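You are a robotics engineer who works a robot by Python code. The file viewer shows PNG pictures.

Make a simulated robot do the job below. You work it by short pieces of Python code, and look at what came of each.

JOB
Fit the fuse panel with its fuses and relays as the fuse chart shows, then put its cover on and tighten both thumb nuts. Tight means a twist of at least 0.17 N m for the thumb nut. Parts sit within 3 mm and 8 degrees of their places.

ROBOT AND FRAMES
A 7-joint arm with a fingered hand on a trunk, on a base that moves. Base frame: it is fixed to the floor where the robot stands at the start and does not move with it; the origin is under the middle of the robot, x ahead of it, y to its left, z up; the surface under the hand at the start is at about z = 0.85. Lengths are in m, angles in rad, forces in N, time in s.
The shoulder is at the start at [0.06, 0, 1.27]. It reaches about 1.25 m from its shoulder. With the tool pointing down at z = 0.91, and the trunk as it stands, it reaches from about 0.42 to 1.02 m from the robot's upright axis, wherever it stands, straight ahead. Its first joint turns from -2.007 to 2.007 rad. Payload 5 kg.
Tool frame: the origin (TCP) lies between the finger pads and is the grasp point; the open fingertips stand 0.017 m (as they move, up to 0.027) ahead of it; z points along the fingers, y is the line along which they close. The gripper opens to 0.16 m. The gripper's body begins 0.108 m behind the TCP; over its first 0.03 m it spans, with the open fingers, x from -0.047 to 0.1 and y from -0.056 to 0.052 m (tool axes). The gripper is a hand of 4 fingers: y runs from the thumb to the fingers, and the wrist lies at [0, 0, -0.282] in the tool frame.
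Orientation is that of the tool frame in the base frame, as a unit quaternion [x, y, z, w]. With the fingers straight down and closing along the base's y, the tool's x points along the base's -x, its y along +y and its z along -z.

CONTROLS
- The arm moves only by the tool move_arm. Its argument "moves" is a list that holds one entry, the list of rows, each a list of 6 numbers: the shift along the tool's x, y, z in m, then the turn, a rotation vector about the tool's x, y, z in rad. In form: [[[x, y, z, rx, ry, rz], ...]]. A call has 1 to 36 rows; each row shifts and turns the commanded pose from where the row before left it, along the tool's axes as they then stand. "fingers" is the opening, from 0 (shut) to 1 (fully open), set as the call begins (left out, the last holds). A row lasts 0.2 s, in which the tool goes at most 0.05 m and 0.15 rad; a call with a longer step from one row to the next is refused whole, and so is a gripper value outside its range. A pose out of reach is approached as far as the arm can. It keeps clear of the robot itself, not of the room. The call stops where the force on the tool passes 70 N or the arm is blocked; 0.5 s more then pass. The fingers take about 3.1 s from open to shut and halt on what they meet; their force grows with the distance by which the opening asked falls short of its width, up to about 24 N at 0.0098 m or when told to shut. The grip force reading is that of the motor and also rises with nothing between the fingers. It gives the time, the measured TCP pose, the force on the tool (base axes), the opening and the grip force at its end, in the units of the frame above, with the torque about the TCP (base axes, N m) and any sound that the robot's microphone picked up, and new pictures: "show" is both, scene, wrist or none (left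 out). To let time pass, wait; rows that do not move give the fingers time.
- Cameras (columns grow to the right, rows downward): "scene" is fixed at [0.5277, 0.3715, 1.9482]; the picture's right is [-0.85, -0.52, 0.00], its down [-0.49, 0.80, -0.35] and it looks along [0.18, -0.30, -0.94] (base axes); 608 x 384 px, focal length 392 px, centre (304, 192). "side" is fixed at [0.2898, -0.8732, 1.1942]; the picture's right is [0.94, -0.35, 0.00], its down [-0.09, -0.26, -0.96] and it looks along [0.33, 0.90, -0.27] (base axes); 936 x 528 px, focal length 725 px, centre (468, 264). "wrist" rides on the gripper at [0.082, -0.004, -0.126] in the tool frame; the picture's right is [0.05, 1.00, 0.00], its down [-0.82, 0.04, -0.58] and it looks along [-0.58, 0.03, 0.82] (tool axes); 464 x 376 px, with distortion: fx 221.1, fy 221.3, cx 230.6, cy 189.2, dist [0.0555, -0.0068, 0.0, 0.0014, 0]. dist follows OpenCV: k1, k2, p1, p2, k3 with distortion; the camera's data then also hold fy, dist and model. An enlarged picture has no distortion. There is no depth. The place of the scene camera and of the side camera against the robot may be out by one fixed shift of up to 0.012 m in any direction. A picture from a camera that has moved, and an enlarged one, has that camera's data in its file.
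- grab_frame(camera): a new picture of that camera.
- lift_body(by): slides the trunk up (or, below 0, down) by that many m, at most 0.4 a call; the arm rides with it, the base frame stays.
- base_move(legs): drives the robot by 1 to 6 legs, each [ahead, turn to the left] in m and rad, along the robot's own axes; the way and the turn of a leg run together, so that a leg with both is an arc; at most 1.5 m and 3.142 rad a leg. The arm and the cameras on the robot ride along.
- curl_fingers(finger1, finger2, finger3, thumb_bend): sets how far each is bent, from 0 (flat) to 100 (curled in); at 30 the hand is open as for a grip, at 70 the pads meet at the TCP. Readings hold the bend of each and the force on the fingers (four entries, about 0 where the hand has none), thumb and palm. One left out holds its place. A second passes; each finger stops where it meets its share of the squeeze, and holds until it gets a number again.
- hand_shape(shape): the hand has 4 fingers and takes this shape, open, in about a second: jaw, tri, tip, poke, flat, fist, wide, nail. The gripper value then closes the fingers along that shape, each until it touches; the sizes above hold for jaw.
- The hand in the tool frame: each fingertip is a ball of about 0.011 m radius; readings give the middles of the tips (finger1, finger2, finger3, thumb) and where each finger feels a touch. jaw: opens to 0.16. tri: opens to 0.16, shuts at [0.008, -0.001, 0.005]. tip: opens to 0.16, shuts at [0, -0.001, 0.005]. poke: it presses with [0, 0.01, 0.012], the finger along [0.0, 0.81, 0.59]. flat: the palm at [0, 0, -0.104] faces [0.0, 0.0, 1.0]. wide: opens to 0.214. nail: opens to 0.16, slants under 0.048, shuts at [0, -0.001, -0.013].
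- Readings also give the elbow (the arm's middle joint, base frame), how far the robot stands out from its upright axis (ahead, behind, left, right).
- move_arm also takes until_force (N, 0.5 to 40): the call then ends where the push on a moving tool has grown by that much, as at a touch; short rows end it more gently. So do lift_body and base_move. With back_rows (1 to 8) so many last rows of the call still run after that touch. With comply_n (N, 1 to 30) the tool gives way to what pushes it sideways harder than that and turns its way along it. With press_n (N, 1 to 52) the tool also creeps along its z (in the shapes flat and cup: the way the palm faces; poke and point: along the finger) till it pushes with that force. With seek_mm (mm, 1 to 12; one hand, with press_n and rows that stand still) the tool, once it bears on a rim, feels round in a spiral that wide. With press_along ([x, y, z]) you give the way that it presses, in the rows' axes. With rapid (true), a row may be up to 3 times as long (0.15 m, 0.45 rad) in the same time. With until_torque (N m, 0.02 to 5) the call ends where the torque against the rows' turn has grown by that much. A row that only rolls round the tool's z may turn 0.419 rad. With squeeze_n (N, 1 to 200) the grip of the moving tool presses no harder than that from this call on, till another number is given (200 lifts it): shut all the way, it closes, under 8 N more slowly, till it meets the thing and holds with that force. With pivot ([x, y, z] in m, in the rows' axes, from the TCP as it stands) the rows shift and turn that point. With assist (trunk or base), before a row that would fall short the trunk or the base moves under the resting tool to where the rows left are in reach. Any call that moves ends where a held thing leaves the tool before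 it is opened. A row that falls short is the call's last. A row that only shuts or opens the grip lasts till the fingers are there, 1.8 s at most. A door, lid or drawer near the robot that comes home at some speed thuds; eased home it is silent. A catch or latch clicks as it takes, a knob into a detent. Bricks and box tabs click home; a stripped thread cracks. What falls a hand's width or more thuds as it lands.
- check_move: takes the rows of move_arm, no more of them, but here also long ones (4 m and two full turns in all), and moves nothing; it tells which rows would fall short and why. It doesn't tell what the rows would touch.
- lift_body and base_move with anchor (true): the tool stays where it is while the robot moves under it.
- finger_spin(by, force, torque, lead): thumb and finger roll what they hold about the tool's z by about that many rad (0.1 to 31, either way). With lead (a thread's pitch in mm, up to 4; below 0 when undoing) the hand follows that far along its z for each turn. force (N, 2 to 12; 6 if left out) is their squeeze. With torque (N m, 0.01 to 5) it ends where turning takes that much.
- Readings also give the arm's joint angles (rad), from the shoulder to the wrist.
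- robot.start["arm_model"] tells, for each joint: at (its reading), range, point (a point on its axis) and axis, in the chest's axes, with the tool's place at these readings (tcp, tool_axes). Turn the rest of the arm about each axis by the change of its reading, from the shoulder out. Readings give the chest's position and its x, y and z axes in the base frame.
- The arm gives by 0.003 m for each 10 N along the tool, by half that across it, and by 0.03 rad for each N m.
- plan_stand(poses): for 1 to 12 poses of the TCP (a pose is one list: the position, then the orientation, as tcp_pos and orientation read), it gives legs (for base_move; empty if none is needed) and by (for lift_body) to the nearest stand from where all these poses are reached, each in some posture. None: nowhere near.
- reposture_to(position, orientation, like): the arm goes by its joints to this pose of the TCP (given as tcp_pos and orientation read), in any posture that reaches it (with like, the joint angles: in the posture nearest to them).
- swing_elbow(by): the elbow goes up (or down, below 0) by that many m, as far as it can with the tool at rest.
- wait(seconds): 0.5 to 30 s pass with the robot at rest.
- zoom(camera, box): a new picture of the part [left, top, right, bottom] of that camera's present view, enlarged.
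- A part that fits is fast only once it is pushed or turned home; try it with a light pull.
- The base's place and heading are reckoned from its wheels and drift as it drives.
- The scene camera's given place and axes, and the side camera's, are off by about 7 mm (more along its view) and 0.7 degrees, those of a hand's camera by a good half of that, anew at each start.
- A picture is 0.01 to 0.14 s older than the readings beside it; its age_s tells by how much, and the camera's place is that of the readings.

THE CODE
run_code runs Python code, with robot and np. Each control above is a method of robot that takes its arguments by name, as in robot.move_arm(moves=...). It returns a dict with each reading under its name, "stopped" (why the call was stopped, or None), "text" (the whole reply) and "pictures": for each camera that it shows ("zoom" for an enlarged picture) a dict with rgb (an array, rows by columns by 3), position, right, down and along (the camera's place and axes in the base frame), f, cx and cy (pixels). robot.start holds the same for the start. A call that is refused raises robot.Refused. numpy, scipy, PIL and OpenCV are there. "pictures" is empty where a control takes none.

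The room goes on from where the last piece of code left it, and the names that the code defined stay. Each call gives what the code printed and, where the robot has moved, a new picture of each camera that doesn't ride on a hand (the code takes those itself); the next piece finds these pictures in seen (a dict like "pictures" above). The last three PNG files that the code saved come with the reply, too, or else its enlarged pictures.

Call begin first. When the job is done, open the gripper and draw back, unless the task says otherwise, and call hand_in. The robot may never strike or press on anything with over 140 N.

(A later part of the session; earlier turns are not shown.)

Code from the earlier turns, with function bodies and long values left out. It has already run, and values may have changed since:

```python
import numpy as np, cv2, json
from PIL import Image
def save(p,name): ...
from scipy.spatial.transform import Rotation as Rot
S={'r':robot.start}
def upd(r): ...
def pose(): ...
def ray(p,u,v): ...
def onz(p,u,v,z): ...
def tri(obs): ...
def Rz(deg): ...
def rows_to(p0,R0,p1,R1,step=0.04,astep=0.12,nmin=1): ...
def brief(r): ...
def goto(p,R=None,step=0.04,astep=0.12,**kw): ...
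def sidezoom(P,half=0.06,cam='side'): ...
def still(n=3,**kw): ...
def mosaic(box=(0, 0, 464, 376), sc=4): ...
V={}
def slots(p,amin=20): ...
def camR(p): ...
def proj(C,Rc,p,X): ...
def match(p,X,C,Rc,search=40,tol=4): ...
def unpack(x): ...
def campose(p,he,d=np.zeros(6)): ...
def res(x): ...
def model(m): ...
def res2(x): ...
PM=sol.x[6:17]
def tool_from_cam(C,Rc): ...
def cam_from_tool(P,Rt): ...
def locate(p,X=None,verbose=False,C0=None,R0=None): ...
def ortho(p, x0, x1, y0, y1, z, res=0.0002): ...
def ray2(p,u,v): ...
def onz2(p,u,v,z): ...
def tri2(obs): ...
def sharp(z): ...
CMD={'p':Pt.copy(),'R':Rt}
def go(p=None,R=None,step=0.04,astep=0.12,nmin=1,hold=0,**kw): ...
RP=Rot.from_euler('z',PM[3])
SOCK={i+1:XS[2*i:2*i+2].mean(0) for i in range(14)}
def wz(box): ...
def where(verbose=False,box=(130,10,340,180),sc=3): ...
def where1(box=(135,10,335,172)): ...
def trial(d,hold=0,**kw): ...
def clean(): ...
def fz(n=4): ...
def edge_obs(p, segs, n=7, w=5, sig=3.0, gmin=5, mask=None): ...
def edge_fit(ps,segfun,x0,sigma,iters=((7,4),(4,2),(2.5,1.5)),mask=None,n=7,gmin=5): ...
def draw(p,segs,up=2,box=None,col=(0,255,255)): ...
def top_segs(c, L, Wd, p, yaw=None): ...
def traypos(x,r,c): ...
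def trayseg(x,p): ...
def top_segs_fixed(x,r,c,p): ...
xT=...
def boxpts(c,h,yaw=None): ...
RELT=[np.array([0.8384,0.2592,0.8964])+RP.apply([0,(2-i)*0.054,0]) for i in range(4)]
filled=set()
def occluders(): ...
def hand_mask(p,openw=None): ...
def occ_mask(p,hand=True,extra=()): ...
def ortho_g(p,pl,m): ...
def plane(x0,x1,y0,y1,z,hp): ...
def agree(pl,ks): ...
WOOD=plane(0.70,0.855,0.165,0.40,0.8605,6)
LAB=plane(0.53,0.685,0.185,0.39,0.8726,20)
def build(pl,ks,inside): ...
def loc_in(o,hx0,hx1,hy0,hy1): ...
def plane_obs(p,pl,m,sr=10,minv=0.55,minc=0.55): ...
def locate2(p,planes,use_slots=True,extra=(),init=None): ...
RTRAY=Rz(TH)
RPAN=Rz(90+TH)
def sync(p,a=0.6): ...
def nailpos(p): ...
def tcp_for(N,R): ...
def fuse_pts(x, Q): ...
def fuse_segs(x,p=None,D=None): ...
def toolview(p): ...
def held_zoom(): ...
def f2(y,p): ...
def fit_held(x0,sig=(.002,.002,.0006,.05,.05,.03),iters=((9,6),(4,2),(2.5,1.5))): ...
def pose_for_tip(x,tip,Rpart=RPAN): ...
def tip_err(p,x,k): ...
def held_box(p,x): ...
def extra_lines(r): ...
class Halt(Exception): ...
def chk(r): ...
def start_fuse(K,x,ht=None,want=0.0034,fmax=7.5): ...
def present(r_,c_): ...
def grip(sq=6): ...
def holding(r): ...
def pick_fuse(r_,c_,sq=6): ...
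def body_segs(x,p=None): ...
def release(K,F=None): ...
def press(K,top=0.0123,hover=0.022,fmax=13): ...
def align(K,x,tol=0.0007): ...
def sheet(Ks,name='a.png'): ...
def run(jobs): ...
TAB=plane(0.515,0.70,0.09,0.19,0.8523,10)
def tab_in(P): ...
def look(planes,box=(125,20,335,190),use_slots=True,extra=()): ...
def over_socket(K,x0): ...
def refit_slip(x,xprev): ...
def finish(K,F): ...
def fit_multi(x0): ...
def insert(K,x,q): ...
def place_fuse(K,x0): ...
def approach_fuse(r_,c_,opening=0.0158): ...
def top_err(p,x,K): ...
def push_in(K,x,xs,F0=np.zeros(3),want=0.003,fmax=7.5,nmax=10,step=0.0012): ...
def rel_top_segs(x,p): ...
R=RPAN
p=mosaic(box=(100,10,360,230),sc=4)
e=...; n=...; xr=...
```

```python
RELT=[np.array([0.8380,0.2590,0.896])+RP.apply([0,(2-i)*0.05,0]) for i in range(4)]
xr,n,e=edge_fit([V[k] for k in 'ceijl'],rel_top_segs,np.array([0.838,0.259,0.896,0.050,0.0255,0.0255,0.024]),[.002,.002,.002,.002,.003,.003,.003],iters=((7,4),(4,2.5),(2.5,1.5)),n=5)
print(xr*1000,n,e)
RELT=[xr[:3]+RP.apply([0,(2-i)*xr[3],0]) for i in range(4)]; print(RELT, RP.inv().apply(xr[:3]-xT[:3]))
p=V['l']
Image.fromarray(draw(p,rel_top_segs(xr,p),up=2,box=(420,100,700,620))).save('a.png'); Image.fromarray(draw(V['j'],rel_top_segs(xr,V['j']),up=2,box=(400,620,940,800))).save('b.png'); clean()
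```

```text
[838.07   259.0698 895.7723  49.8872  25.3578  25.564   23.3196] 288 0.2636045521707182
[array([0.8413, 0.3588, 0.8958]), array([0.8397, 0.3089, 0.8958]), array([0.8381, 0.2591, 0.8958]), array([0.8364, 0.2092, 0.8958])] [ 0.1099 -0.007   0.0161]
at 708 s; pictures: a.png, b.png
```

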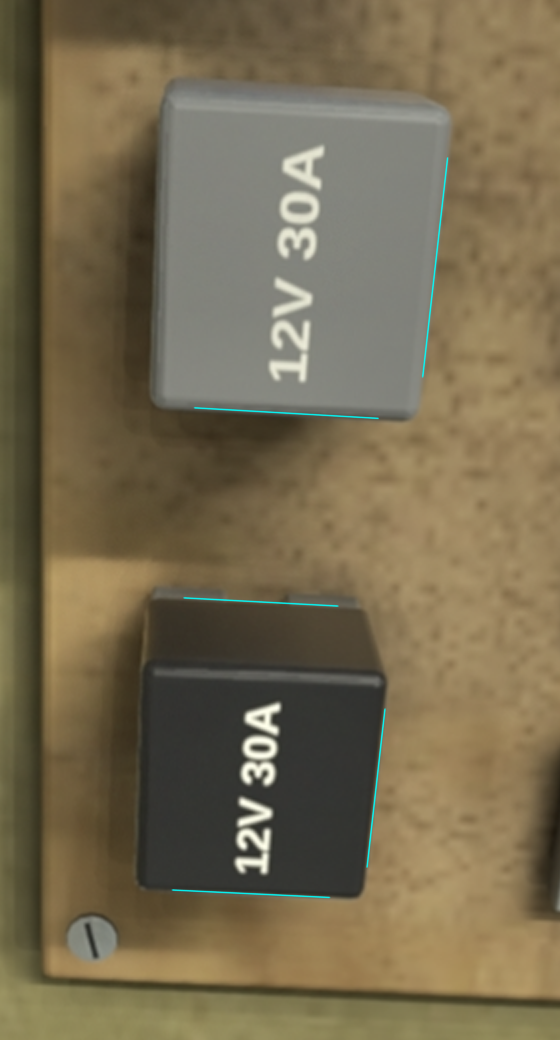

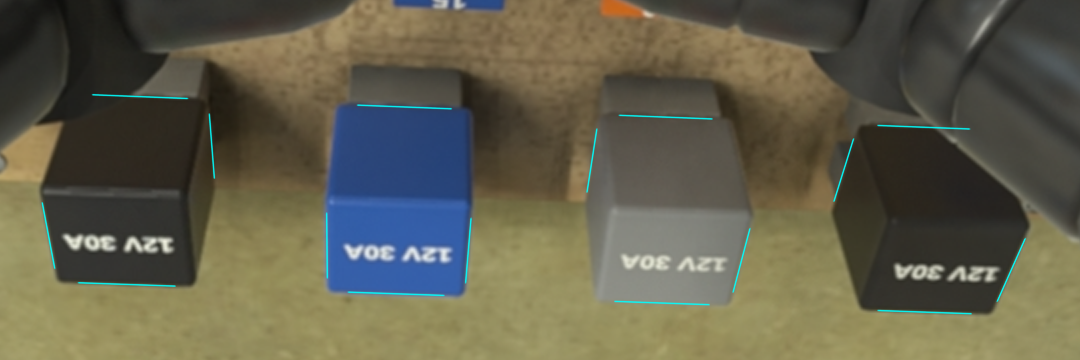

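```python
RELT=[np.array([0.83807,0.25907,0.8961])+RP.apply([0,(2-i)*0.05,0]) for i in range(4)]
RW,RH=0.026,0.024
def relay_segs(x,p=None):
    h=RW/2; e=0.0004
    s=[((-h+e,-0.008,e),(-h+e,0.008,e)),((h-e,-0.0105,RH-e),(h-e,0.0105,RH-e))]
    for g in(-1,1):
        s.append(((h-0.001,g*h,0.008),(h-0.001,g*h,RH-0.002)))
    return [tuple(fuse_pts(x,q)) for q in s]
def relay_zoom(): return toolview(wz((185,125,281,203)))
def fit_relay(x0,sig=(.002,.002,.00015,.06,.03,.03),iters=((7,5),(4,2),(2.5,1.5))):
    q=relay_zoom(); x,n,e=edge_fit([q],relay_segs,np.array(x0,float),sig,iters=iters,n=10,gmin=3); return x,n,e,q
def pick_relay(i,sq=7.5):
    top=RELT[i]; R=RPAN; op=0.0245
    if np.linalg.norm(CMD['p'][:2]-top[:2])>0.02:
        chk(go([*CMD['p'][:2],max(CMD['p'][2],0.95)])); chk(go(tcp_for(top+[0,0,0.055],R),R,fingers=op/0.16,squeeze_n=200))
    chk(go(tcp_for(top+[0,0,0.012],R),R,step=0.02,hold=3,fingers=op/0.16,squeeze_n=200)); F0=np.array(S['r']['mean force'])
    L=lambda: look([WOOD],box=(160,20,370,190),use_slots=False)
    p=L(); print(' hover',p['info'],((nailpos(p)-top)*1000).round(2),S['r']['gripper_width']); sync(p,0.8)
    for attempt in range(5):
        chk(go(tcp_for(top+[0,0,0.0025],R),R,step=0.01,hold=1)); p=L(); print(' near',p['info'],((nailpos(p)-top)*1000).round(2)); sync(p,0.5)
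        d=0.0028
        for j in range(4):
            r=chk(go(tcp_for(top-[0,0,d],R),R,step=0.004,hold=3)); p=L(); e=nailpos(p)-top; Fz=r['mean force'][2]-F0[2]; print(' down',(e*1000).round(2),round(Fz,1),r['finger forces'])
            if Fz>1.3 or -e[2]>0.0025: break
            CMD['p'][:2]+=0.3*e[:2]; d+=0.0008
        if 0.0023<-e[2]<0.0038 and np.abs(e[:2]).max()<0.0011 and Fz<3: break
        CMD['p'][:2]+=0.4*e[:2]
    else: raise Halt('approach')
    r=grip(sq)
    if not holding(r): raise Halt('weak grip')
    p=L(); x0=np.r_[p['Rt'].inv().apply(top-p['P']),(p['Rt'].inv()*RPAN).as_rotvec()]
    x1,n,e,q=fit_relay(x0); print(' in holder',(x0*1000).round(1),(x1*1000).round(1),n,e)
    r=chk(go(CMD['p']+[0,0,0.004],step=0.002,hold=4)); print(r['mean force'],r['finger forces'])
    x2,n,e,q=fit_relay(x1); print(' lifted',(x2*1000).round(1),n,e)
    if not holding(r) or np.abs(x2[3:]-x1[3:]).max()>0.08: raise Halt('weak grip 2')
    r=chk(go(CMD['p']+[0,0,0.012],step=0.003))
    r=chk(go(CMD['p']+[0,0,0.03],step=0.015,hold=3)); print(r['mean force'],r['finger forces'])
    if not holding(r): raise Halt('lost')
    return x0,x1
x0,x1=pick_relay(0)
x,n,e,q=fit_relay(x1); print(x*1000,n,e)
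Image.fromarray(draw(q,relay_segs(x),up=2)).save('a.png'); save(sidezoom(CMD['p']-[0,0,0.02],0.06),'b.png'); clean()
```

```text
hover (134, 0, 0.07) [-0.6   0.38 12.09] 0.0241
 near (122, 0, 0.071) [-1.18  0.28  2.97]
 down [-0.7  -0.52 -3.73] -0.1 [0.1, 0.0, 0.0, 0.1, 0.1, 0.1]
 grip [(712.0, 5.2, [9.0, 71.0, 8.0, 56.0], 0.0188)] -> [0.0, 3.9, 0.0, 0.1, 3.2, 0.0] [4.0, 71.0, 2.0, 56.0] [-0.0002, 0.0186, -0.0126] [0.0, -0.0231, -0.0141]
 in holder [ 0.7 -0.5 -6.3  3.3 -3.  -3.2] [ 0.1 -0.4 -6.1  3.1 27.9 -6.1] 38 0.23995150295013346
[0.19, -0.44, -0.4] [0.0, 2.9, 0.0, 0.0, 3.0, 0.0]
 lifted [ 0.1 -0.3 -5.7 49.  55.8 16.2] 40 0.26816747392063645
[0.2, 0.13, -0.13] [0.1, 3.0, 0.0, 0.1, 2.8, 0.0]
[ 0.4643 -0.0917 -5.9732 21.4903 44.9514 -4.9892] 38 0.17238808211222212
at 718 s; pictures: scene, side, a.png, b.png
```

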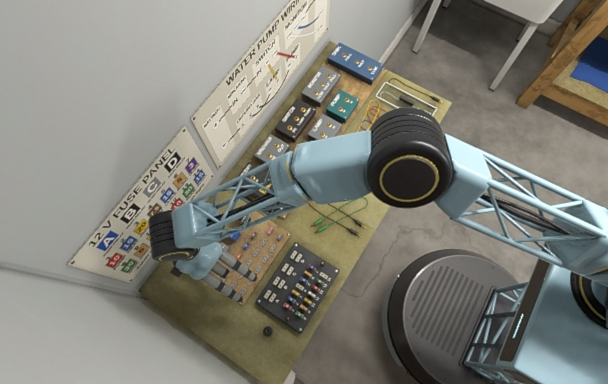

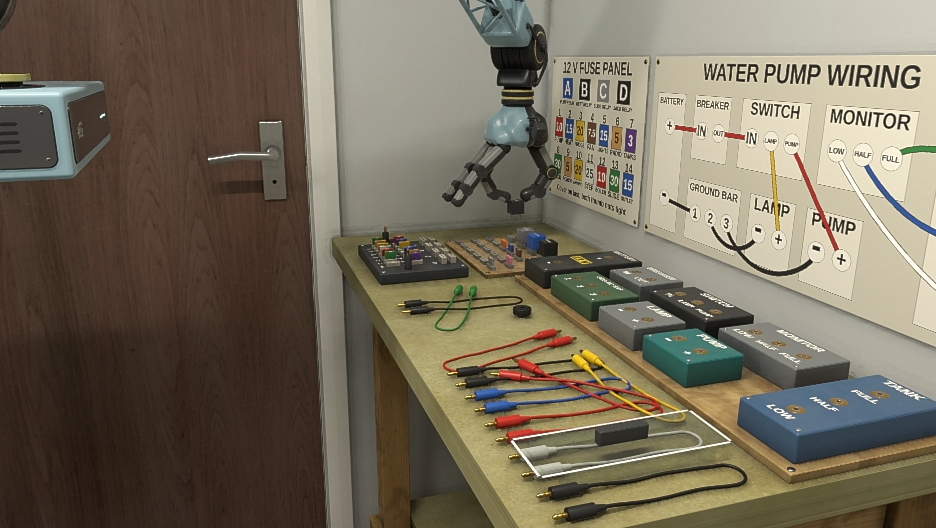

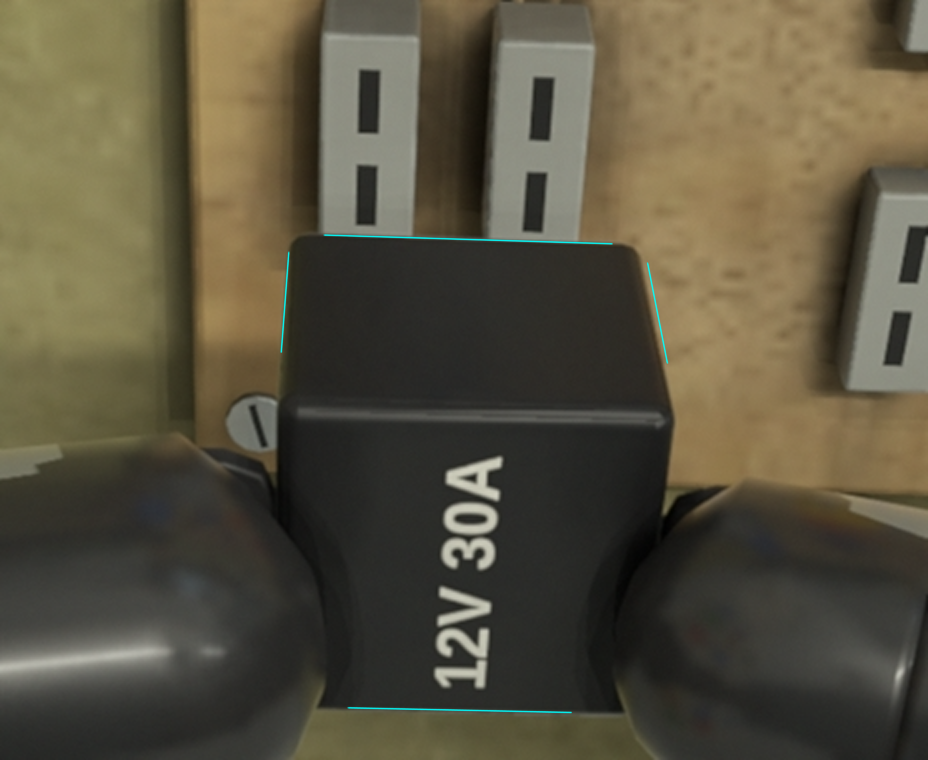

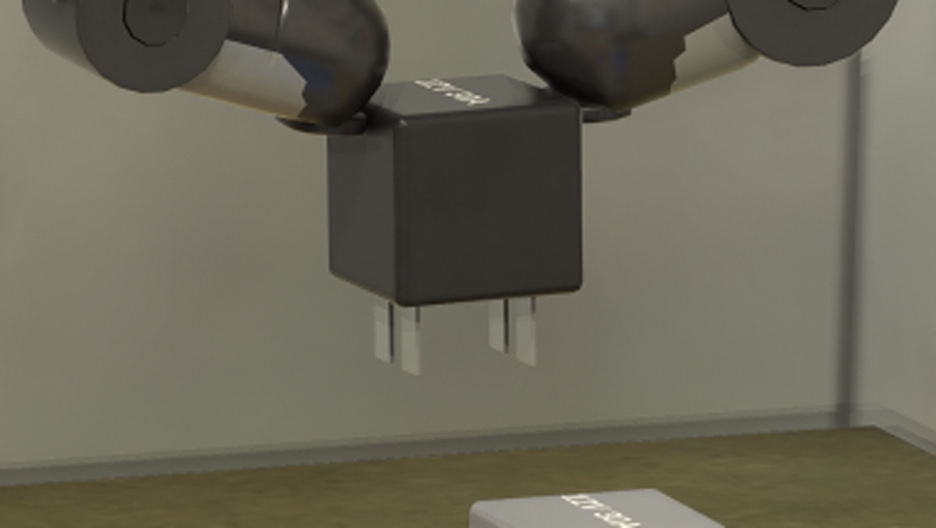

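```python
RHT=RH+0.011
def r_pose(x,tip): 
    Rt=RPAN*Rot.from_rotvec(x[3:6]).inv(); return np.array(tip)-Rt.apply(fuse_pts(x,[0,0,RHT])),Rt
def r_err(p,x,k):
    t=p['P']+p['Rt'].apply(fuse_pts(x,[0,0,RHT])); return RP.inv().apply(t-SOCK[k]),(RPAN.inv()*p['Rt']*Rot.from_rotvec(x[3:6])).as_rotvec()
def r_box(x): return [CMD['p']+CMD['R'].apply(fuse_pts(x,[[a*0.014,b*0.014,c] for a in(-1,1) for b in(-1,1) for c in(0,RHT)]))]
def r_look(x): return look([LAB,TAB,WOOD],box=(110,10,350,204),extra=r_box(x))
def relay_to(K,x):
    chk(go([*CMD['p'][:2],max(CMD['p'][2],0.965)],step=0.015))
    P,R=r_pose(x,SOCK[K]+[0,0,0.045]); chk(go(P,R,step=0.02))
    P,R=r_pose(x,SOCK[K]+[0,0,0.012]); chk(go(P,R,step=0.01,hold=3)); F0=np.array(S['r']['mean force'])
    p=r_look(x); te,re=r_err(p,x,K); print(' over',p['info'],(te*1000).round(2),(re*1000).round(1),S['r']['finger forces']); sync(p,0.8)
    for i,h in enumerate((0.005,0.002,0.002,0.002,0.002,0.002)):
        if i>1: go(*r_pose(x,SOCK[K]+[0,0,0.004]))
        chk(go(*r_pose(x,SOCK[K]+[0,0,h]),step=0.005,hold=3)); p=r_look(x); te,re=r_err(p,x,K)
        print(' align',p['info'],(te*1000).round(2),(re*1000).round(1),S['r']['mean force'])
        ok=i>0 and np.abs(te[:2]).max()<0.0007; sync(p,0.5)
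        if ok: return F0
    raise Halt('align')
xb=x0+(x-x1); print(xb*1000)
F0=relay_to('D',xb)
x3,n,e,q=fit_relay(x,iters=((4,2),(2.5,1.5))); print((x3-x)*1000,n,e)
Image.fromarray(draw(q,relay_segs(x),up=2)).save('a.png'); save(sidezoom(SOCK['D']+[0,0,0.015],0.05),'b.png'); clean()
```

```text
[ 1.0194 -0.2291 -6.1937 21.6624 14.0022 -2.0915]
 over (123, 0, 0.066) [-2.51 -0.37 11.36] [3.9 2.4 2.9] [0.1, 2.8, 0.0, 0.0, 2.9, 0.0]
 align (114, 0, 0.068) [0.13 0.09 4.51] [3.8 2.3 2.8] [0.2, -0.09, -0.25]
 align (110, 0, 0.072) [ 0.52 -0.11  0.86] [-0.9 -3.8 -4.5] [0.21, -0.43, -0.21]
[-0.4875 -0.2853  0.2576 -2.4444 22.8616  0.8812] 38 0.2518757982294308
at 726 s; pictures: scene, side, a.png, b.png
```

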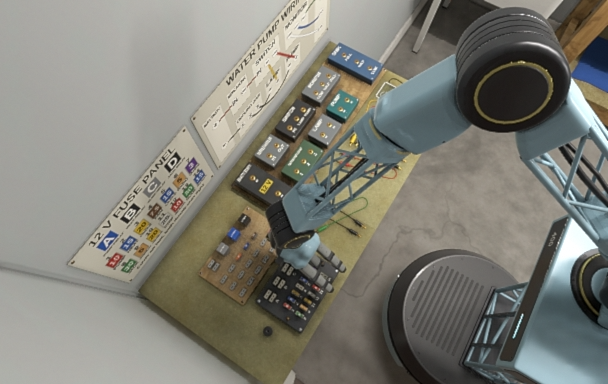

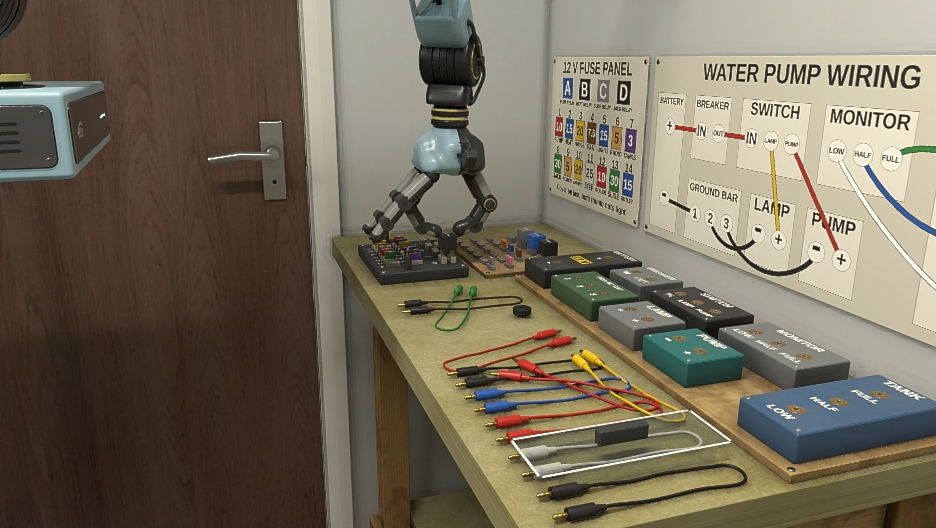

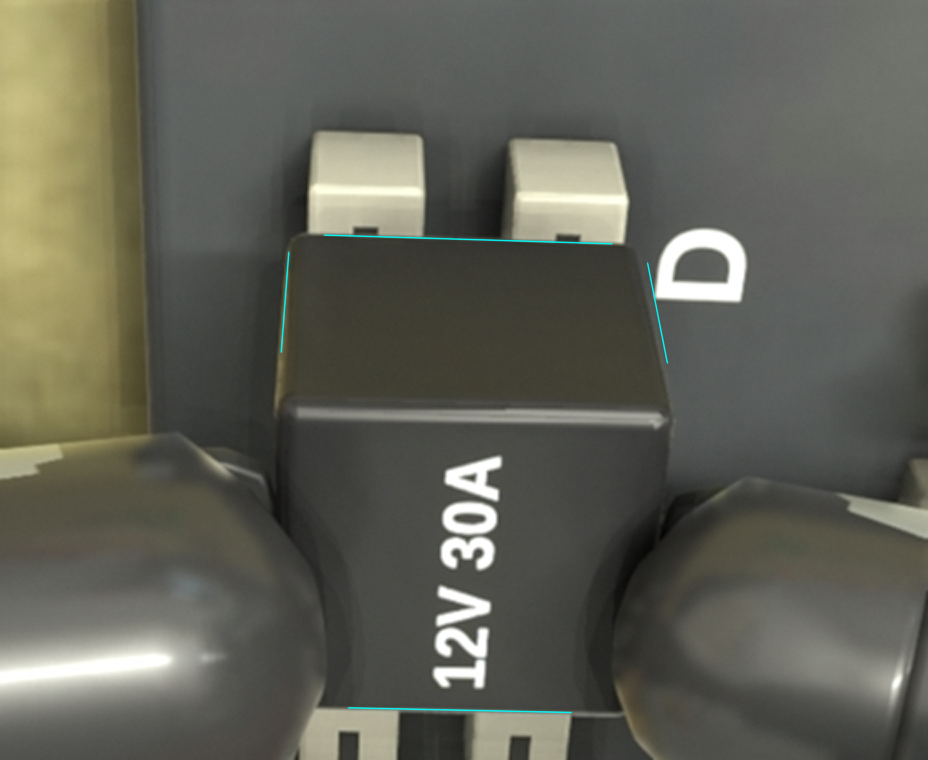

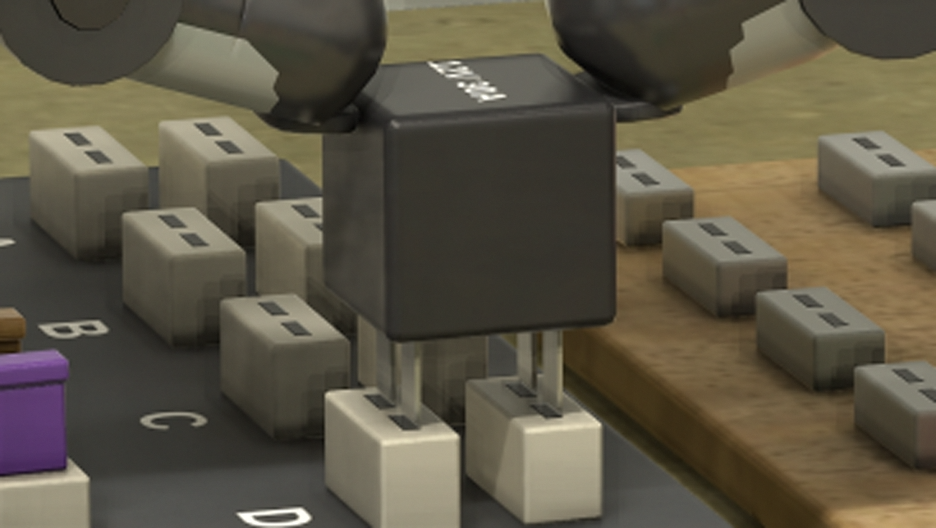

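```python
def relay_push(K,x,F0,want=0.0045,fmax=6,nmax=12,lat0=None):
    lat=np.zeros(3) if lat0 is None else lat0
    for i in range(nmax):
        r=chk(go(CMD['p']+[0,0,-0.0012]+lat,hold=3)); p=r_look(x); F=np.array(r['mean force'])-F0; te,re=r_err(p,x,K); lat=-0.4*RP.apply([te[0],te[1],0])
        print(' push',(te*1000).round(2),F.round(1),r['finger forces'][1],r['finger forces'][4],r['fingertips'][1][1:],r['fingertips'][3][1:],extra_lines(r))
        if -te[2]>want or F[2]>fmax: break
    return te,F
te,F=relay_push('D',xb,F0,fmax=4.5,lat0=RP.apply([-0.0004,0,0]))
q=relay_zoom(); Image.fromarray(draw(q,relay_segs(x),up=2)).save('a.png'); save(sidezoom(SOCK['D']+[0,0,0.015],0.05),'b.png'); clean()
```

```text
push [-0.44  0.35 -0.03] [-0.7  0.   0.6] 3.2 2.6 [0.0186, -0.0126] [-0.0223, -0.0144] []
 push [-0.36  0.5  -0.84] [-0.9 -0.1  1.4] 3.6 2.9 [0.0186, -0.0126] [-0.0223, -0.0144] []
 push [-0.21  0.54 -2.26] [-0.5 -0.5  2.8] 3.5 3.3 [0.0186, -0.0126] [-0.0223, -0.0144] []
 push [-0.09  0.14 -2.48] [-1.  -0.2  3.1] 4.7 3.8 [0.0186, -0.0126] [-0.0223, -0.0144] []
 push [ 0.13  0.63 -3.5 ] [-0.7 -0.6  5. ] 5.5 5.1 [0.0186, -0.0126] [-0.0223, -0.0144] []
at 730 s; pictures: scene, side, a.png, b.png
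```

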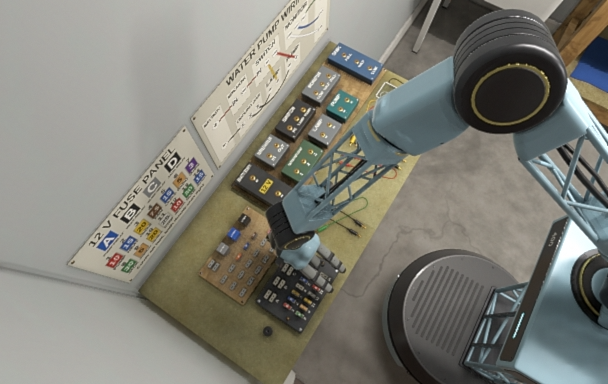

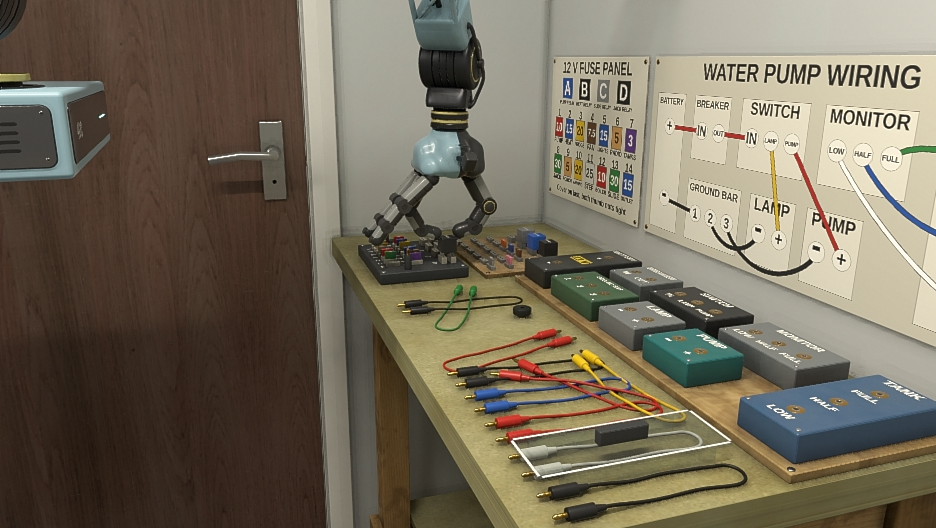

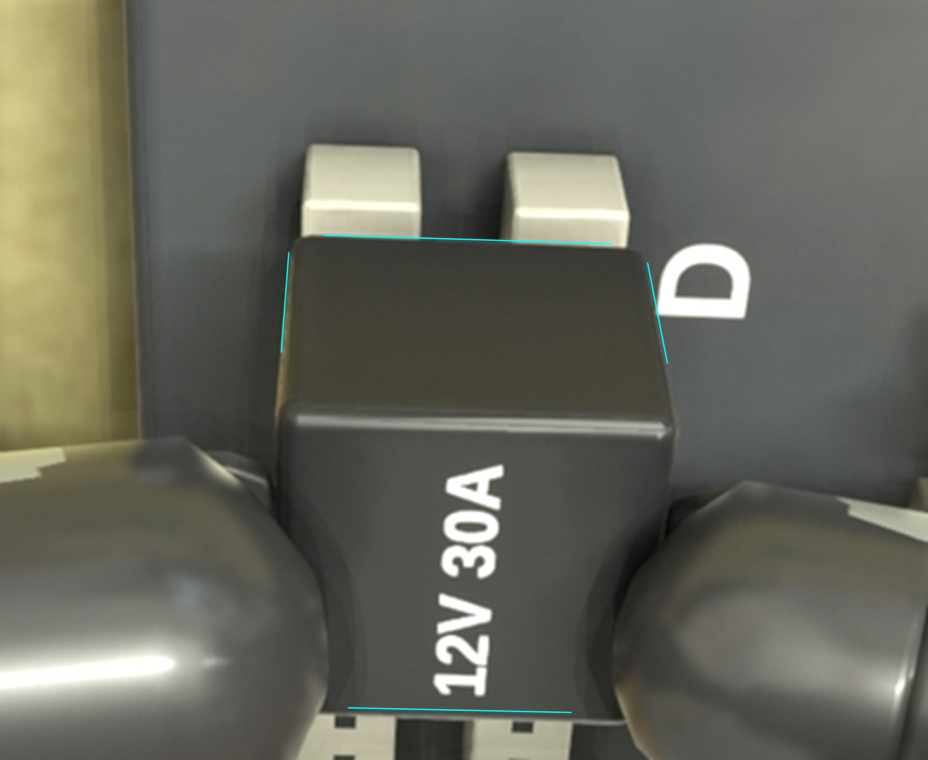

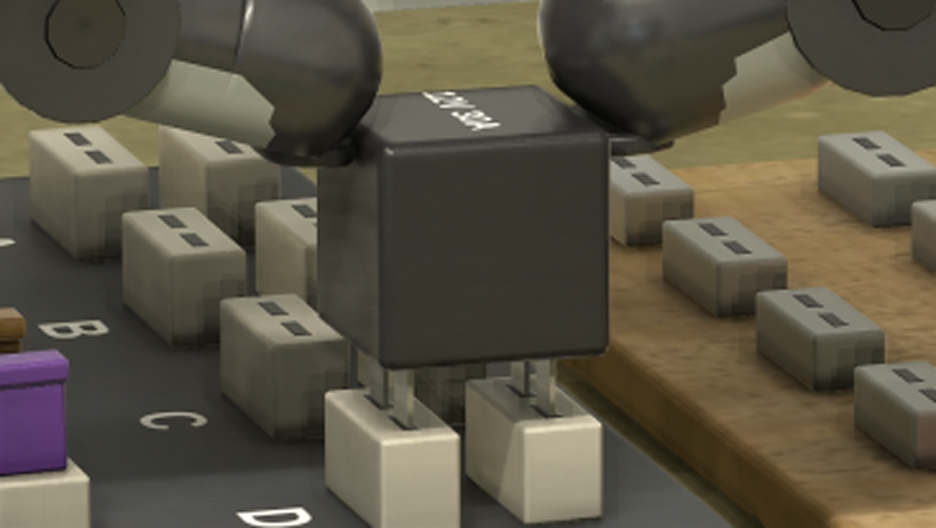

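```python
def relay_finish(K,F,fmax=22):
    if F[2]>2: chk(go(CMD['p']+[0,0,0.0003*F[2]]))
    chk(still(2,fingers=0.026/0.16,squeeze_n=200)); chk(go(CMD['p']+[0,0,0.014],step=0.004)); filled.add(K)
    hov=0.040; L=lambda: look([LAB,TAB,WOOD],box=(110,10,350,204))
    chk(go(tcp_for(SOCK[K]+[0,0,hov+0.006],RPAN),RPAN))
    for j in range(4):
        r=still(1,fingers=0,squeeze_n=200)
        if r['gripper_force']>18: break
    r=still(2); r=upd(robot.curl_fingers(finger1=0,finger3=0)); r=upd(robot.curl_fingers(finger1=0,finger3=0)); print(' shut',r['bend'],r['fingertips'],r['gripper_force'])
    p=L(); sync(p,0.7)
    r=chk(go(tcp_for(SOCK[K]+[0,0,hov-0.003],RPAN),RPAN,hold=3)); F0=np.array(r['mean force']); p=L(); sync(p,0.4); heard=[]; fs=[]
    chk(go(tcp_for(SOCK[K]+[0,0,hov-0.005],RPAN),RPAN)); extra=0
    for i in range(24):
        r=chk(go(CMD['p']+[0,0,-0.0015],hold=2)); F=np.array(r['mean force'])-F0; heard+=extra_lines(r); fs.append(round(float(F[2]),1))
        if heard: extra+=1
        if F[2]>fmax or extra>2: break
    p=L(); print(' press',fs,(RP.inv().apply(nailpos(p)-SOCK[K])*1000).round(2),F.round(1),heard,r['finger forces'],r['fingertips'][1],r['fingertips'][3])
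    chk(go(tcp_for(SOCK[K]+[0,0,hov+0.012],RPAN),step=0.008))
    return heard
te,F=relay_push('D',xb,F0,fmax=6,nmax=2)
print(relay_finish('D',F))
save(sidezoom(SOCK['D']+[0,0,0.015],0.05),'b.png'); clean()
```

```text
push [ 0.08  0.88 -4.66] [-0.2 -0.7  6.2] 6.1 5.6 [0.0186, -0.0126] [-0.0223, -0.0144] []
 shut [0.0, 76.0, 1.0, 86.0] [[0.0303, 0.1263, -0.0173], [0.0002, 0.0057, -0.0116], [-0.0309, 0.1255, -0.0162], [0.0002, -0.011, -0.0153]] 0.1
 press [0.6, 0.6, 0.4, 4.7, 7.0, 8.7, 11.3, 13.6, 15.7, 16.4, 12.6, 15.0, 18.2] [-0.03 -0.37 22.98] [ 2.1 -1.2 18.2] ['heard: snap'] [0.1, 0.0, 0.0, 0.0, 0.0, 0.1] [-0.0006, 0.0042, -0.0148] [-0.0006, -0.0107, -0.0163]
['heard: snap']
at 752 s; pictures: scene, side, b.png
```

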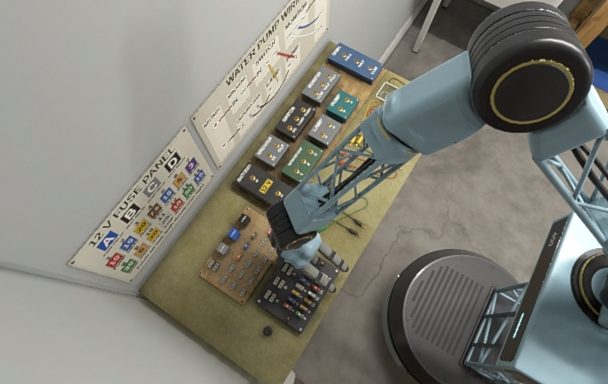

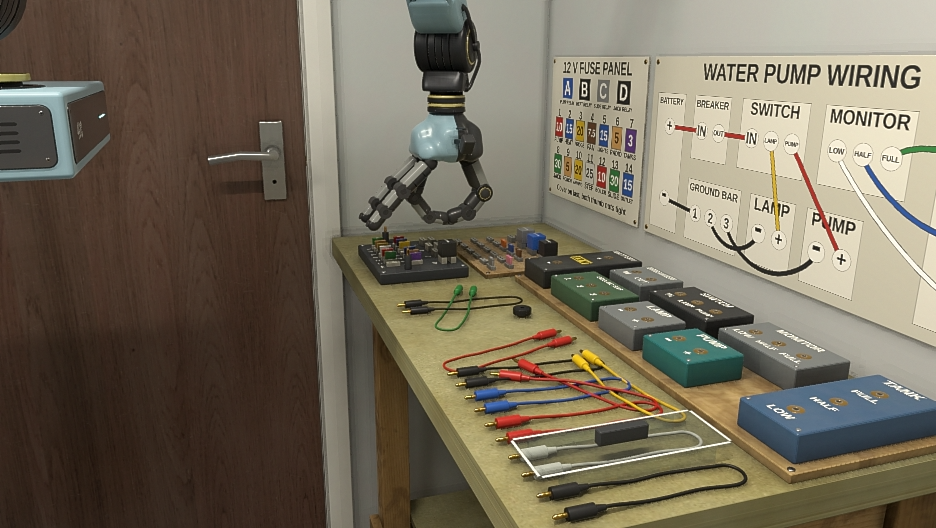

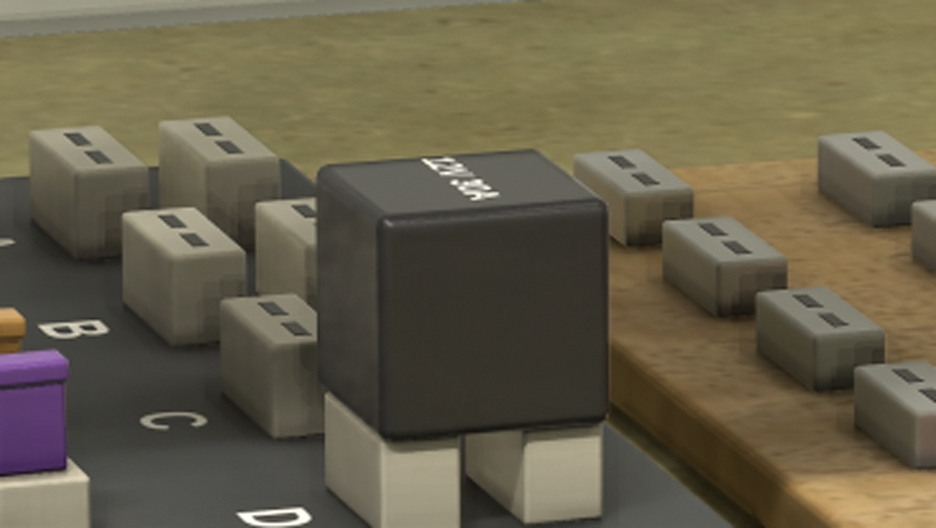

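```python
import inspect
TILT={(2,4):2.2}
def approach_fuse(r_,c_,opening=0.0158):
    top=traypos(xT,r_,c_); thumb=present(r_,c_+1); fing=present(r_,c_-1)
    tilt=np.radians(TILT.get((r_,c_),1.2))
    R=RTRAY*Rot.from_rotvec([-tilt,0,0])
    dgood=0.0020; dmin=0.0017
    if CMD['p'][2]<0.945 and np.linalg.norm(CMD['p'][:2]-top[:2])>0.045: chk(go([*CMD['p'][:2],0.95]))
    if np.linalg.norm(CMD['p'][:2]-top[:2])>0.045: chk(go(tcp_for(top+[0,0,0.07],R),R,astep=0.14,fingers=opening/0.16,squeeze_n=200))
    chk(go(tcp_for(top+[0,0,0.012],R),R,step=0.02,hold=3,fingers=opening/0.16,squeeze_n=200)); F0=np.array(S['r']['mean force'])
    p=look([WOOD]); print(' hover',p['info'],((nailpos(p)-top)*1000).round(2),S['r']['gripper_width'],S['r']['bend']); sync(p,0.8)
    for attempt in range(5):
        chk(go(tcp_for(top+[0,0,0.0025],R),R,step=0.01,hold=1))
        p=look([WOOD]); print(' near',p['info'],((nailpos(p)-top)*1000).round(2)); sync(p,0.5)
        d=0.0022
        for i in range(5):
            r=chk(go(tcp_for(top-[0,0,d],R),R,step=0.004,hold=3)); p=look([WOOD]); e=nailpos(p)-top; Fz=r['mean force'][2]-F0[2]
            print(' down',(e*1000).round(2),round(Fz,1),r['finger forces'])
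            if Fz>1.3 or -e[2]>dgood: break
            CMD['p'][:2]+=0.3*e[:2]; d+=0.0008
        if dmin<-e[2]<0.003 and abs(e[1])<0.0012 and abs(e[0])<0.0015 and Fz<6: return p,True
        CMD['p'][:2]+=0.4*e[:2]
    return p,False
def over_socket(K,x0):
    chk(go([*CMD['p'][:2],0.952],step=0.02))
    chk(go(tcp_for(SOCK[K]+[0,0,0.075],RPAN),RPAN,step=0.03,astep=0.13))
    chk(go(tcp_for(SOCK[K]+[0,0,0.031],RPAN),RPAN,step=0.015,hold=2))
    p=look([LAB],extra=held_box(None,x0)); sync(p,0.8)
    print(' over',p['info'],(x0*1000).round(2))
run([((2,4),4),((2,3),14)])
save(sidezoom(traypos(xT,1,2),0.08),'b.png'); clean()
```

```text
== (2, 4) 4
 hover (156, 0, 0.082) [-1.68 -0.23 11.29] 0.0132 [2.0, 71.0, 2.0, 56.0]
 near (143, 0, 0.081) [-0.83 -0.92  2.53]
 down [ 0.9   0.26 -1.85] 0.2 [0.0, 0.1, 0.1, 0.0, 0.1, 0.1]
 down [ 0.85  0.23 -1.76] 0.4 [0.0, 0.1, 0.0, 0.0, 0.1, 0.0]
 down [ 0.83  0.24 -1.79] 0.6 [0.0, 0.1, 0.0, 0.0, 0.0, 0.0]
 down [ 0.96  0.29 -2.78] 1.0 [0.0, 0.5, 0.1, 0.1, 0.0, 0.1]
 grip [(762.8, 5.6, [11.0, 72.0, 10.0, 58.0], 0.0113)] -> [0.2, 4.7, 0.1, 0.0, 4.8, 0.2] [7.0, 72.0, 6.0, 58.0] [0.0004, 0.0162, -0.0115] [-0.0005, -0.019, -0.0136]
 lifted [ 2.1 -0.  -5.7 39.2 -0.5  0.5] [-0.5 -0.1  0.5 -8.5  8.7  7. ] [0.0, 4.4, 0.0, 0.0, 4.7, 0.1]
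 over (9, 8, 0.02) [ 2.11 -0.04 -5.68 39.23 -0.5   0.51]
 fit [ 1.94 -0.4  -5.65 18.07  4.05 -3.91] 52 0.149
 align (8, 8, 0.037) [-0.45 -0.57  5.21] [ 5.6  6.6 -1.3]
 align (7, 8, 0.032) [0.42 0.3  1.89] [ 0.5  1.2 -1.3]
 push [ 0.82 -0.05  0.03] [-1. -2. -1.] top [ 0.8 -0.1] slip 0.0 [-1.   0.1  0.7] 5.5 5.6 []
 push [ 0.56  0.19 -0.69] [ 13. -28.   2.] top [ 0.3 -0.3] slip -0.5 [0.  0.7 3.4] 5.7 7.2 []
 push [ 0.57  0.22 -1.21] [  1. -19.   3.] top [ 0.5 -0.1] slip -0.7 [-0.7  0.3  4.9] 6.5 7.1 []
 push [ 0.13 -0.65 -1.73] [ 3. 12. -2.] top [ 0.2 -0.4] slip -0.6 [0.5 0.4 5.6] 5.2 6.8 []
 press 8 [-0.8   0.32  9.75] [ 1.2 -1.7 14.6] ['heard: snap']
== (2, 3) 14
 hover (173, 0, 0.08) [-2.44 -0.48 12.13] 0.0151 [1.0, 71.0, 1.0, 57.0]
 near (158, 0, 0.097) [-0.13 -0.95  3.43]
 down [-0.13  0.34 -2.47] 0.3 [0.0, 0.2, 0.1, 0.0, 0.1, 0.1]
 grip [(801.6, 5.5, [10.0, 72.0, 10.0, 58.0], 0.0115)] -> [0.1, 4.7, 0.0, 0.0, 5.0, 0.0] [7.0, 72.0, 7.0, 58.0] [0.0006, 0.0161, -0.0124] [-0.0005, -0.0195, -0.0145]
 lifted [ 1.1 -0.1 -5.5 20.9  1.4 -4. ] [  0.7   0.   -1.2   6.2 -12.8  -0.8] [0.0, 5.0, 0.0, 0.1, 6.0, 0.0]
 over (60, 0, 0.045) [ 1.07 -0.07 -5.53 20.91  1.42 -3.99]
 fit [ 0.67 -0.15 -5.66 20.22 22.63 -3.2 ] 52 0.155
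 align (55, 0, 0.047) [0.01 1.16 4.57] [ 2.2 -2.5 -4.3]
 align (54, 0, 0.045) [-0.01 -0.36  1.72] [ 2.  -1.5 -4.3]
 push [ 0.33 -0.61  0.77] [20. -2.  9.] top [ 0.1 -0.6] slip -1.0 [-0.2  0.1  1.4] 4.7 6.9 []
 push [ 0.26 -0.66  0.8 ] [22. -0. 10.] top [ 0.  -0.7] slip -1.0 [-0.5 -0.1  1.4] 4.8 6.5 []
 push [ 0.38 -0.98  0.63] [29. 22. 11.] top [ 0.  -0.6] slip -1.4 [-0.3 -0.2  2.5] 5.4 6.4 []
 push [ 0.11 -0.55 -0.55] [49. 16.  6.] top [-0.5 -0.2] slip -1.3 [ 0.1 -0.8  3.9] 5.7 5.7 []
 push [ 0.18  0.38 -1.95] [ 23. -27.   8.] top [-0.  -0.1] slip -0.8 [ 0.2 -0.6  5.8] 7.7 6.8 []
 press 8 [ 0.15 -1.01  9.74] [ 0.6 -0.  15.3] ['heard: snap']
at 834 s; pictures: scene, side, a.png, b.png
```

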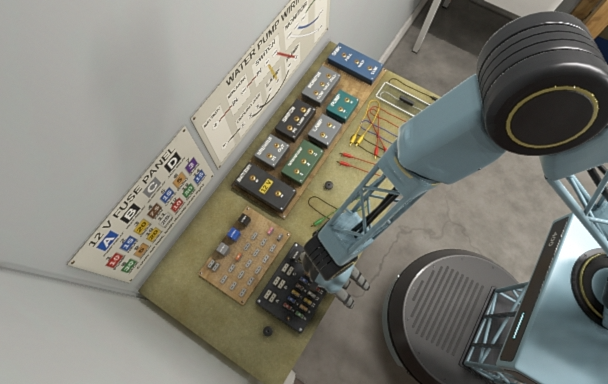

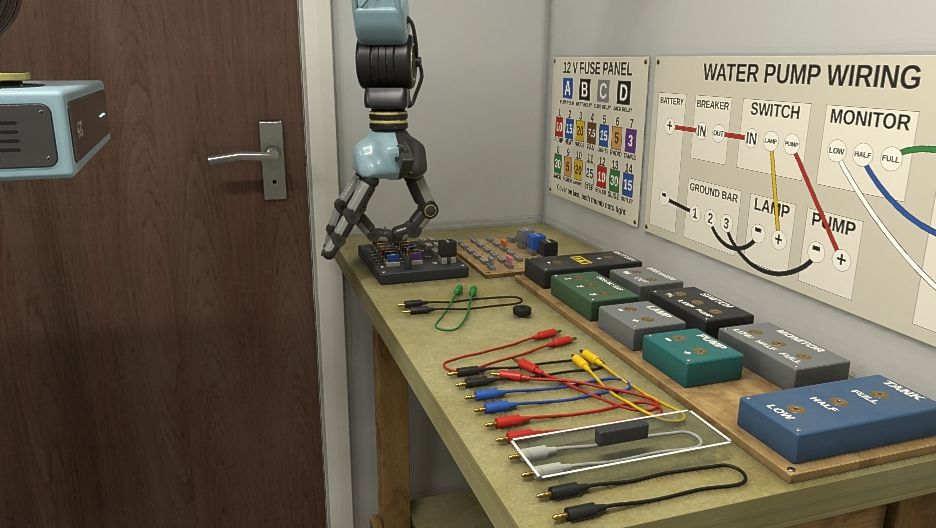

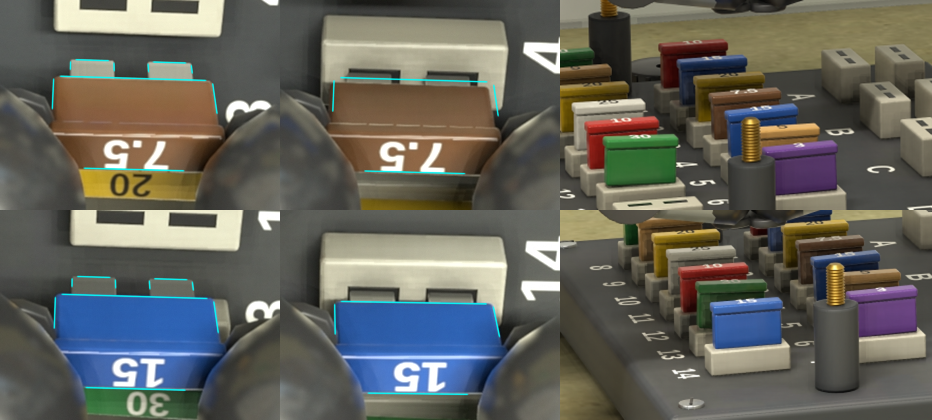

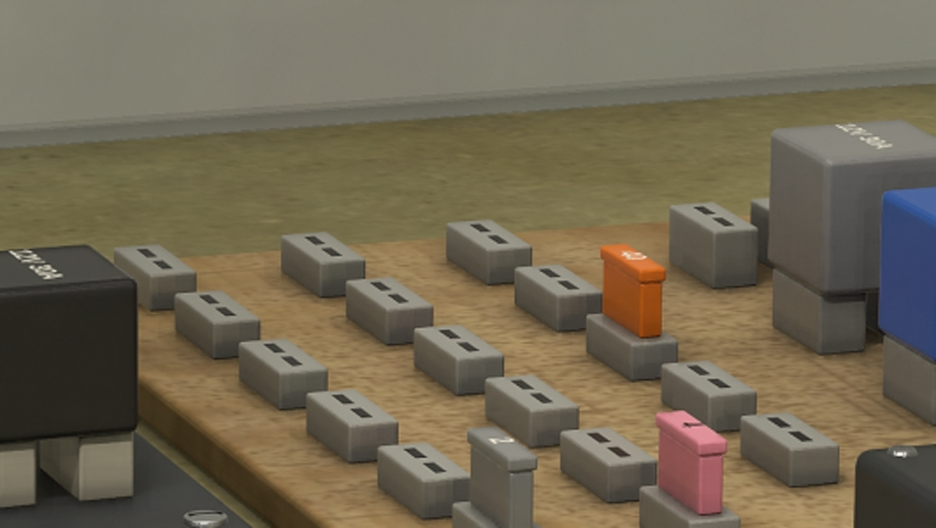

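```python
def do_relay(i,K):
    print('==',i,K)
    x0,x1=pick_relay(i)
    x,n,e,q=fit_relay(x1); xb=x0+(x-x1); print(' held',(xb*1000).round(1),n,e)
    S['xb']=xb; S['xv']=x
    Image.fromarray(draw(q,relay_segs(x),up=1)).save('a.png')
    if np.abs(xb[3:]).max()>0.07: raise Halt('relay tilted')
    F0=relay_to(K,xb); S['F0']=F0
    save(sidezoom(SOCK[K]+[0,0,0.015],0.05),'b.png')
    te,F=relay_push(K,xb,F0,want=0.0045,fmax=5.8)
    q=relay_zoom(); Image.fromarray(draw(q,relay_segs(x),up=1)).save('a.png')
    if -te[2]<0.0033: raise Halt('not in')
    h=relay_finish(K,F)
    save(sidezoom(SOCK[K]+[0,0,0.015],0.05),'c.png')
    if not h: raise Halt('no snap')
def holding(r): return min(r['finger forces'][1],r['finger forces'][4])>2.0 and 0.030<r['fingertips'][1][1]-r['fingertips'][3][1]
try: do_relay(2,'A')
except Halt as ex: print('HALT',ex)
clean()
```

```text
== 2 A
 hover (139, 0, 0.071) [ 0.37 -1.57 12.63] 0.0228
 near (128, 0, 0.071) [-0.89  0.87  2.13]
 down [ 0.33 -0.17 -2.61] 0.3 [0.1, 0.0, 0.0, 0.0, 0.1, 0.1]
 grip [(841.0, 7.0, [12.0, 71.0, 14.0, 56.0], 0.018)] -> [0.0, 6.2, 0.0, 0.1, 6.2, 0.0] [11.0, 71.0, 8.0, 56.0] [-0.0002, 0.0202, -0.0115] [-0.0004, -0.0217, -0.0147]
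 in holder [ 1.   0.6 -5.3  1.9 -2.4  0.2] [-0.4  0.1 -5.5 -4.5 86.3 -3.7] 40 0.2159843575962297
[0.33, -0.35, -0.16] [0.0, 5.8, 0.0, 0.0, 5.7, 0.0]
 lifted [ -0.5   0.   -5.5 -12.4 113.1   0.3] 40 0.1855385040167168
[-0.28, -0.14, -0.22] [0.1, 5.8, 0.1, 0.1, 5.8, 0.0]
 held [  0.8   0.5  -5.  -15.2  21.    0.3] 38 0.20667639839310326
 over (74, 8, 0.059) [-0.49  0.25 13.12] [-3.3  4.4  1.1] [0.1, 6.0, 0.1, 0.1, 5.7, 0.0]
 align (66, 6, 0.065) [-0.24 -0.02  4.84] [-3.1  4.   1. ] [0.11, 0.07, -0.18]
 align (62, 6, 0.068) [0.09 0.57 2.61] [-1.1 -8.2  1.1] [0.23, 0.17, -0.26]
 push [0.14 0.8  0.23] [ 0.4  0.5 -0.1] 5.9 5.7 [0.0202, -0.0115] [-0.0217, -0.0147] []
 push [-0.06 -0.48 -0.02] [ 0.3  0.6 -0.4] 5.9 5.7 [0.0202, -0.0115] [-0.0217, -0.0147] []
 push [ 0.48  0.26 -1.12] [-0.5  0.2 -0.1] 6.4 5.8 [0.0187, -0.0122] [-0.0226, -0.0134] []
 push [ 0.36 -0.71 -1.85] [0.  1.1 1. ] 6.5 5.9 [0.0187, -0.0122] [-0.0226, -0.0134] []
 push [ 0.4  -0.39 -2.33] [-0.2  0.4  2.7] 7.1 6.5 [0.0198, -0.0116] [-0.0226, -0.0134] []
 push [ 0.08 -0.48 -3.53] [1.  0.5 4.8] 7.8 8.1 [0.0198, -0.0116] [-0.0223, -0.0139] []
 push [-0.06  0.34 -3.74] [ 0.7 -0.1  4.2] 7.9 8.2 [0.0198, -0.0116] [-0.0223, -0.0139] []
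 push [-0.72  0.27 -4.79] [ 0.4 -0.1  4.7] 7.9 7.5 [0.0198, -0.0116] [-0.0223, -0.0139] []
 shut [0.0, 76.0, 14.0, 86.0] [[0.0291, 0.1271, -0.0166], [0.0, 0.0052, -0.0135], [-0.0298, 0.1089, -0.0018], [-0.0004, -0.0111, -0.0157]] 0.0
 press [0.0, 0.0, -0.3, 2.3, 2.7, 6.3, 6.9, 9.0, 12.8, 14.5, 12.6, 12.6, 16.8, 19.1] [ 0.4   1.08 22.35] [-1.5 -1.2 19.1] ['heard: snap'] [0.1, 0.0, 0.1, 0.1, 0.1, 0.0] [-0.0008, 0.0061, -0.0135] [-0.0003, -0.0106, -0.0161]
at 885 s; pictures: scene, side, b.png, a.png, c.png
```

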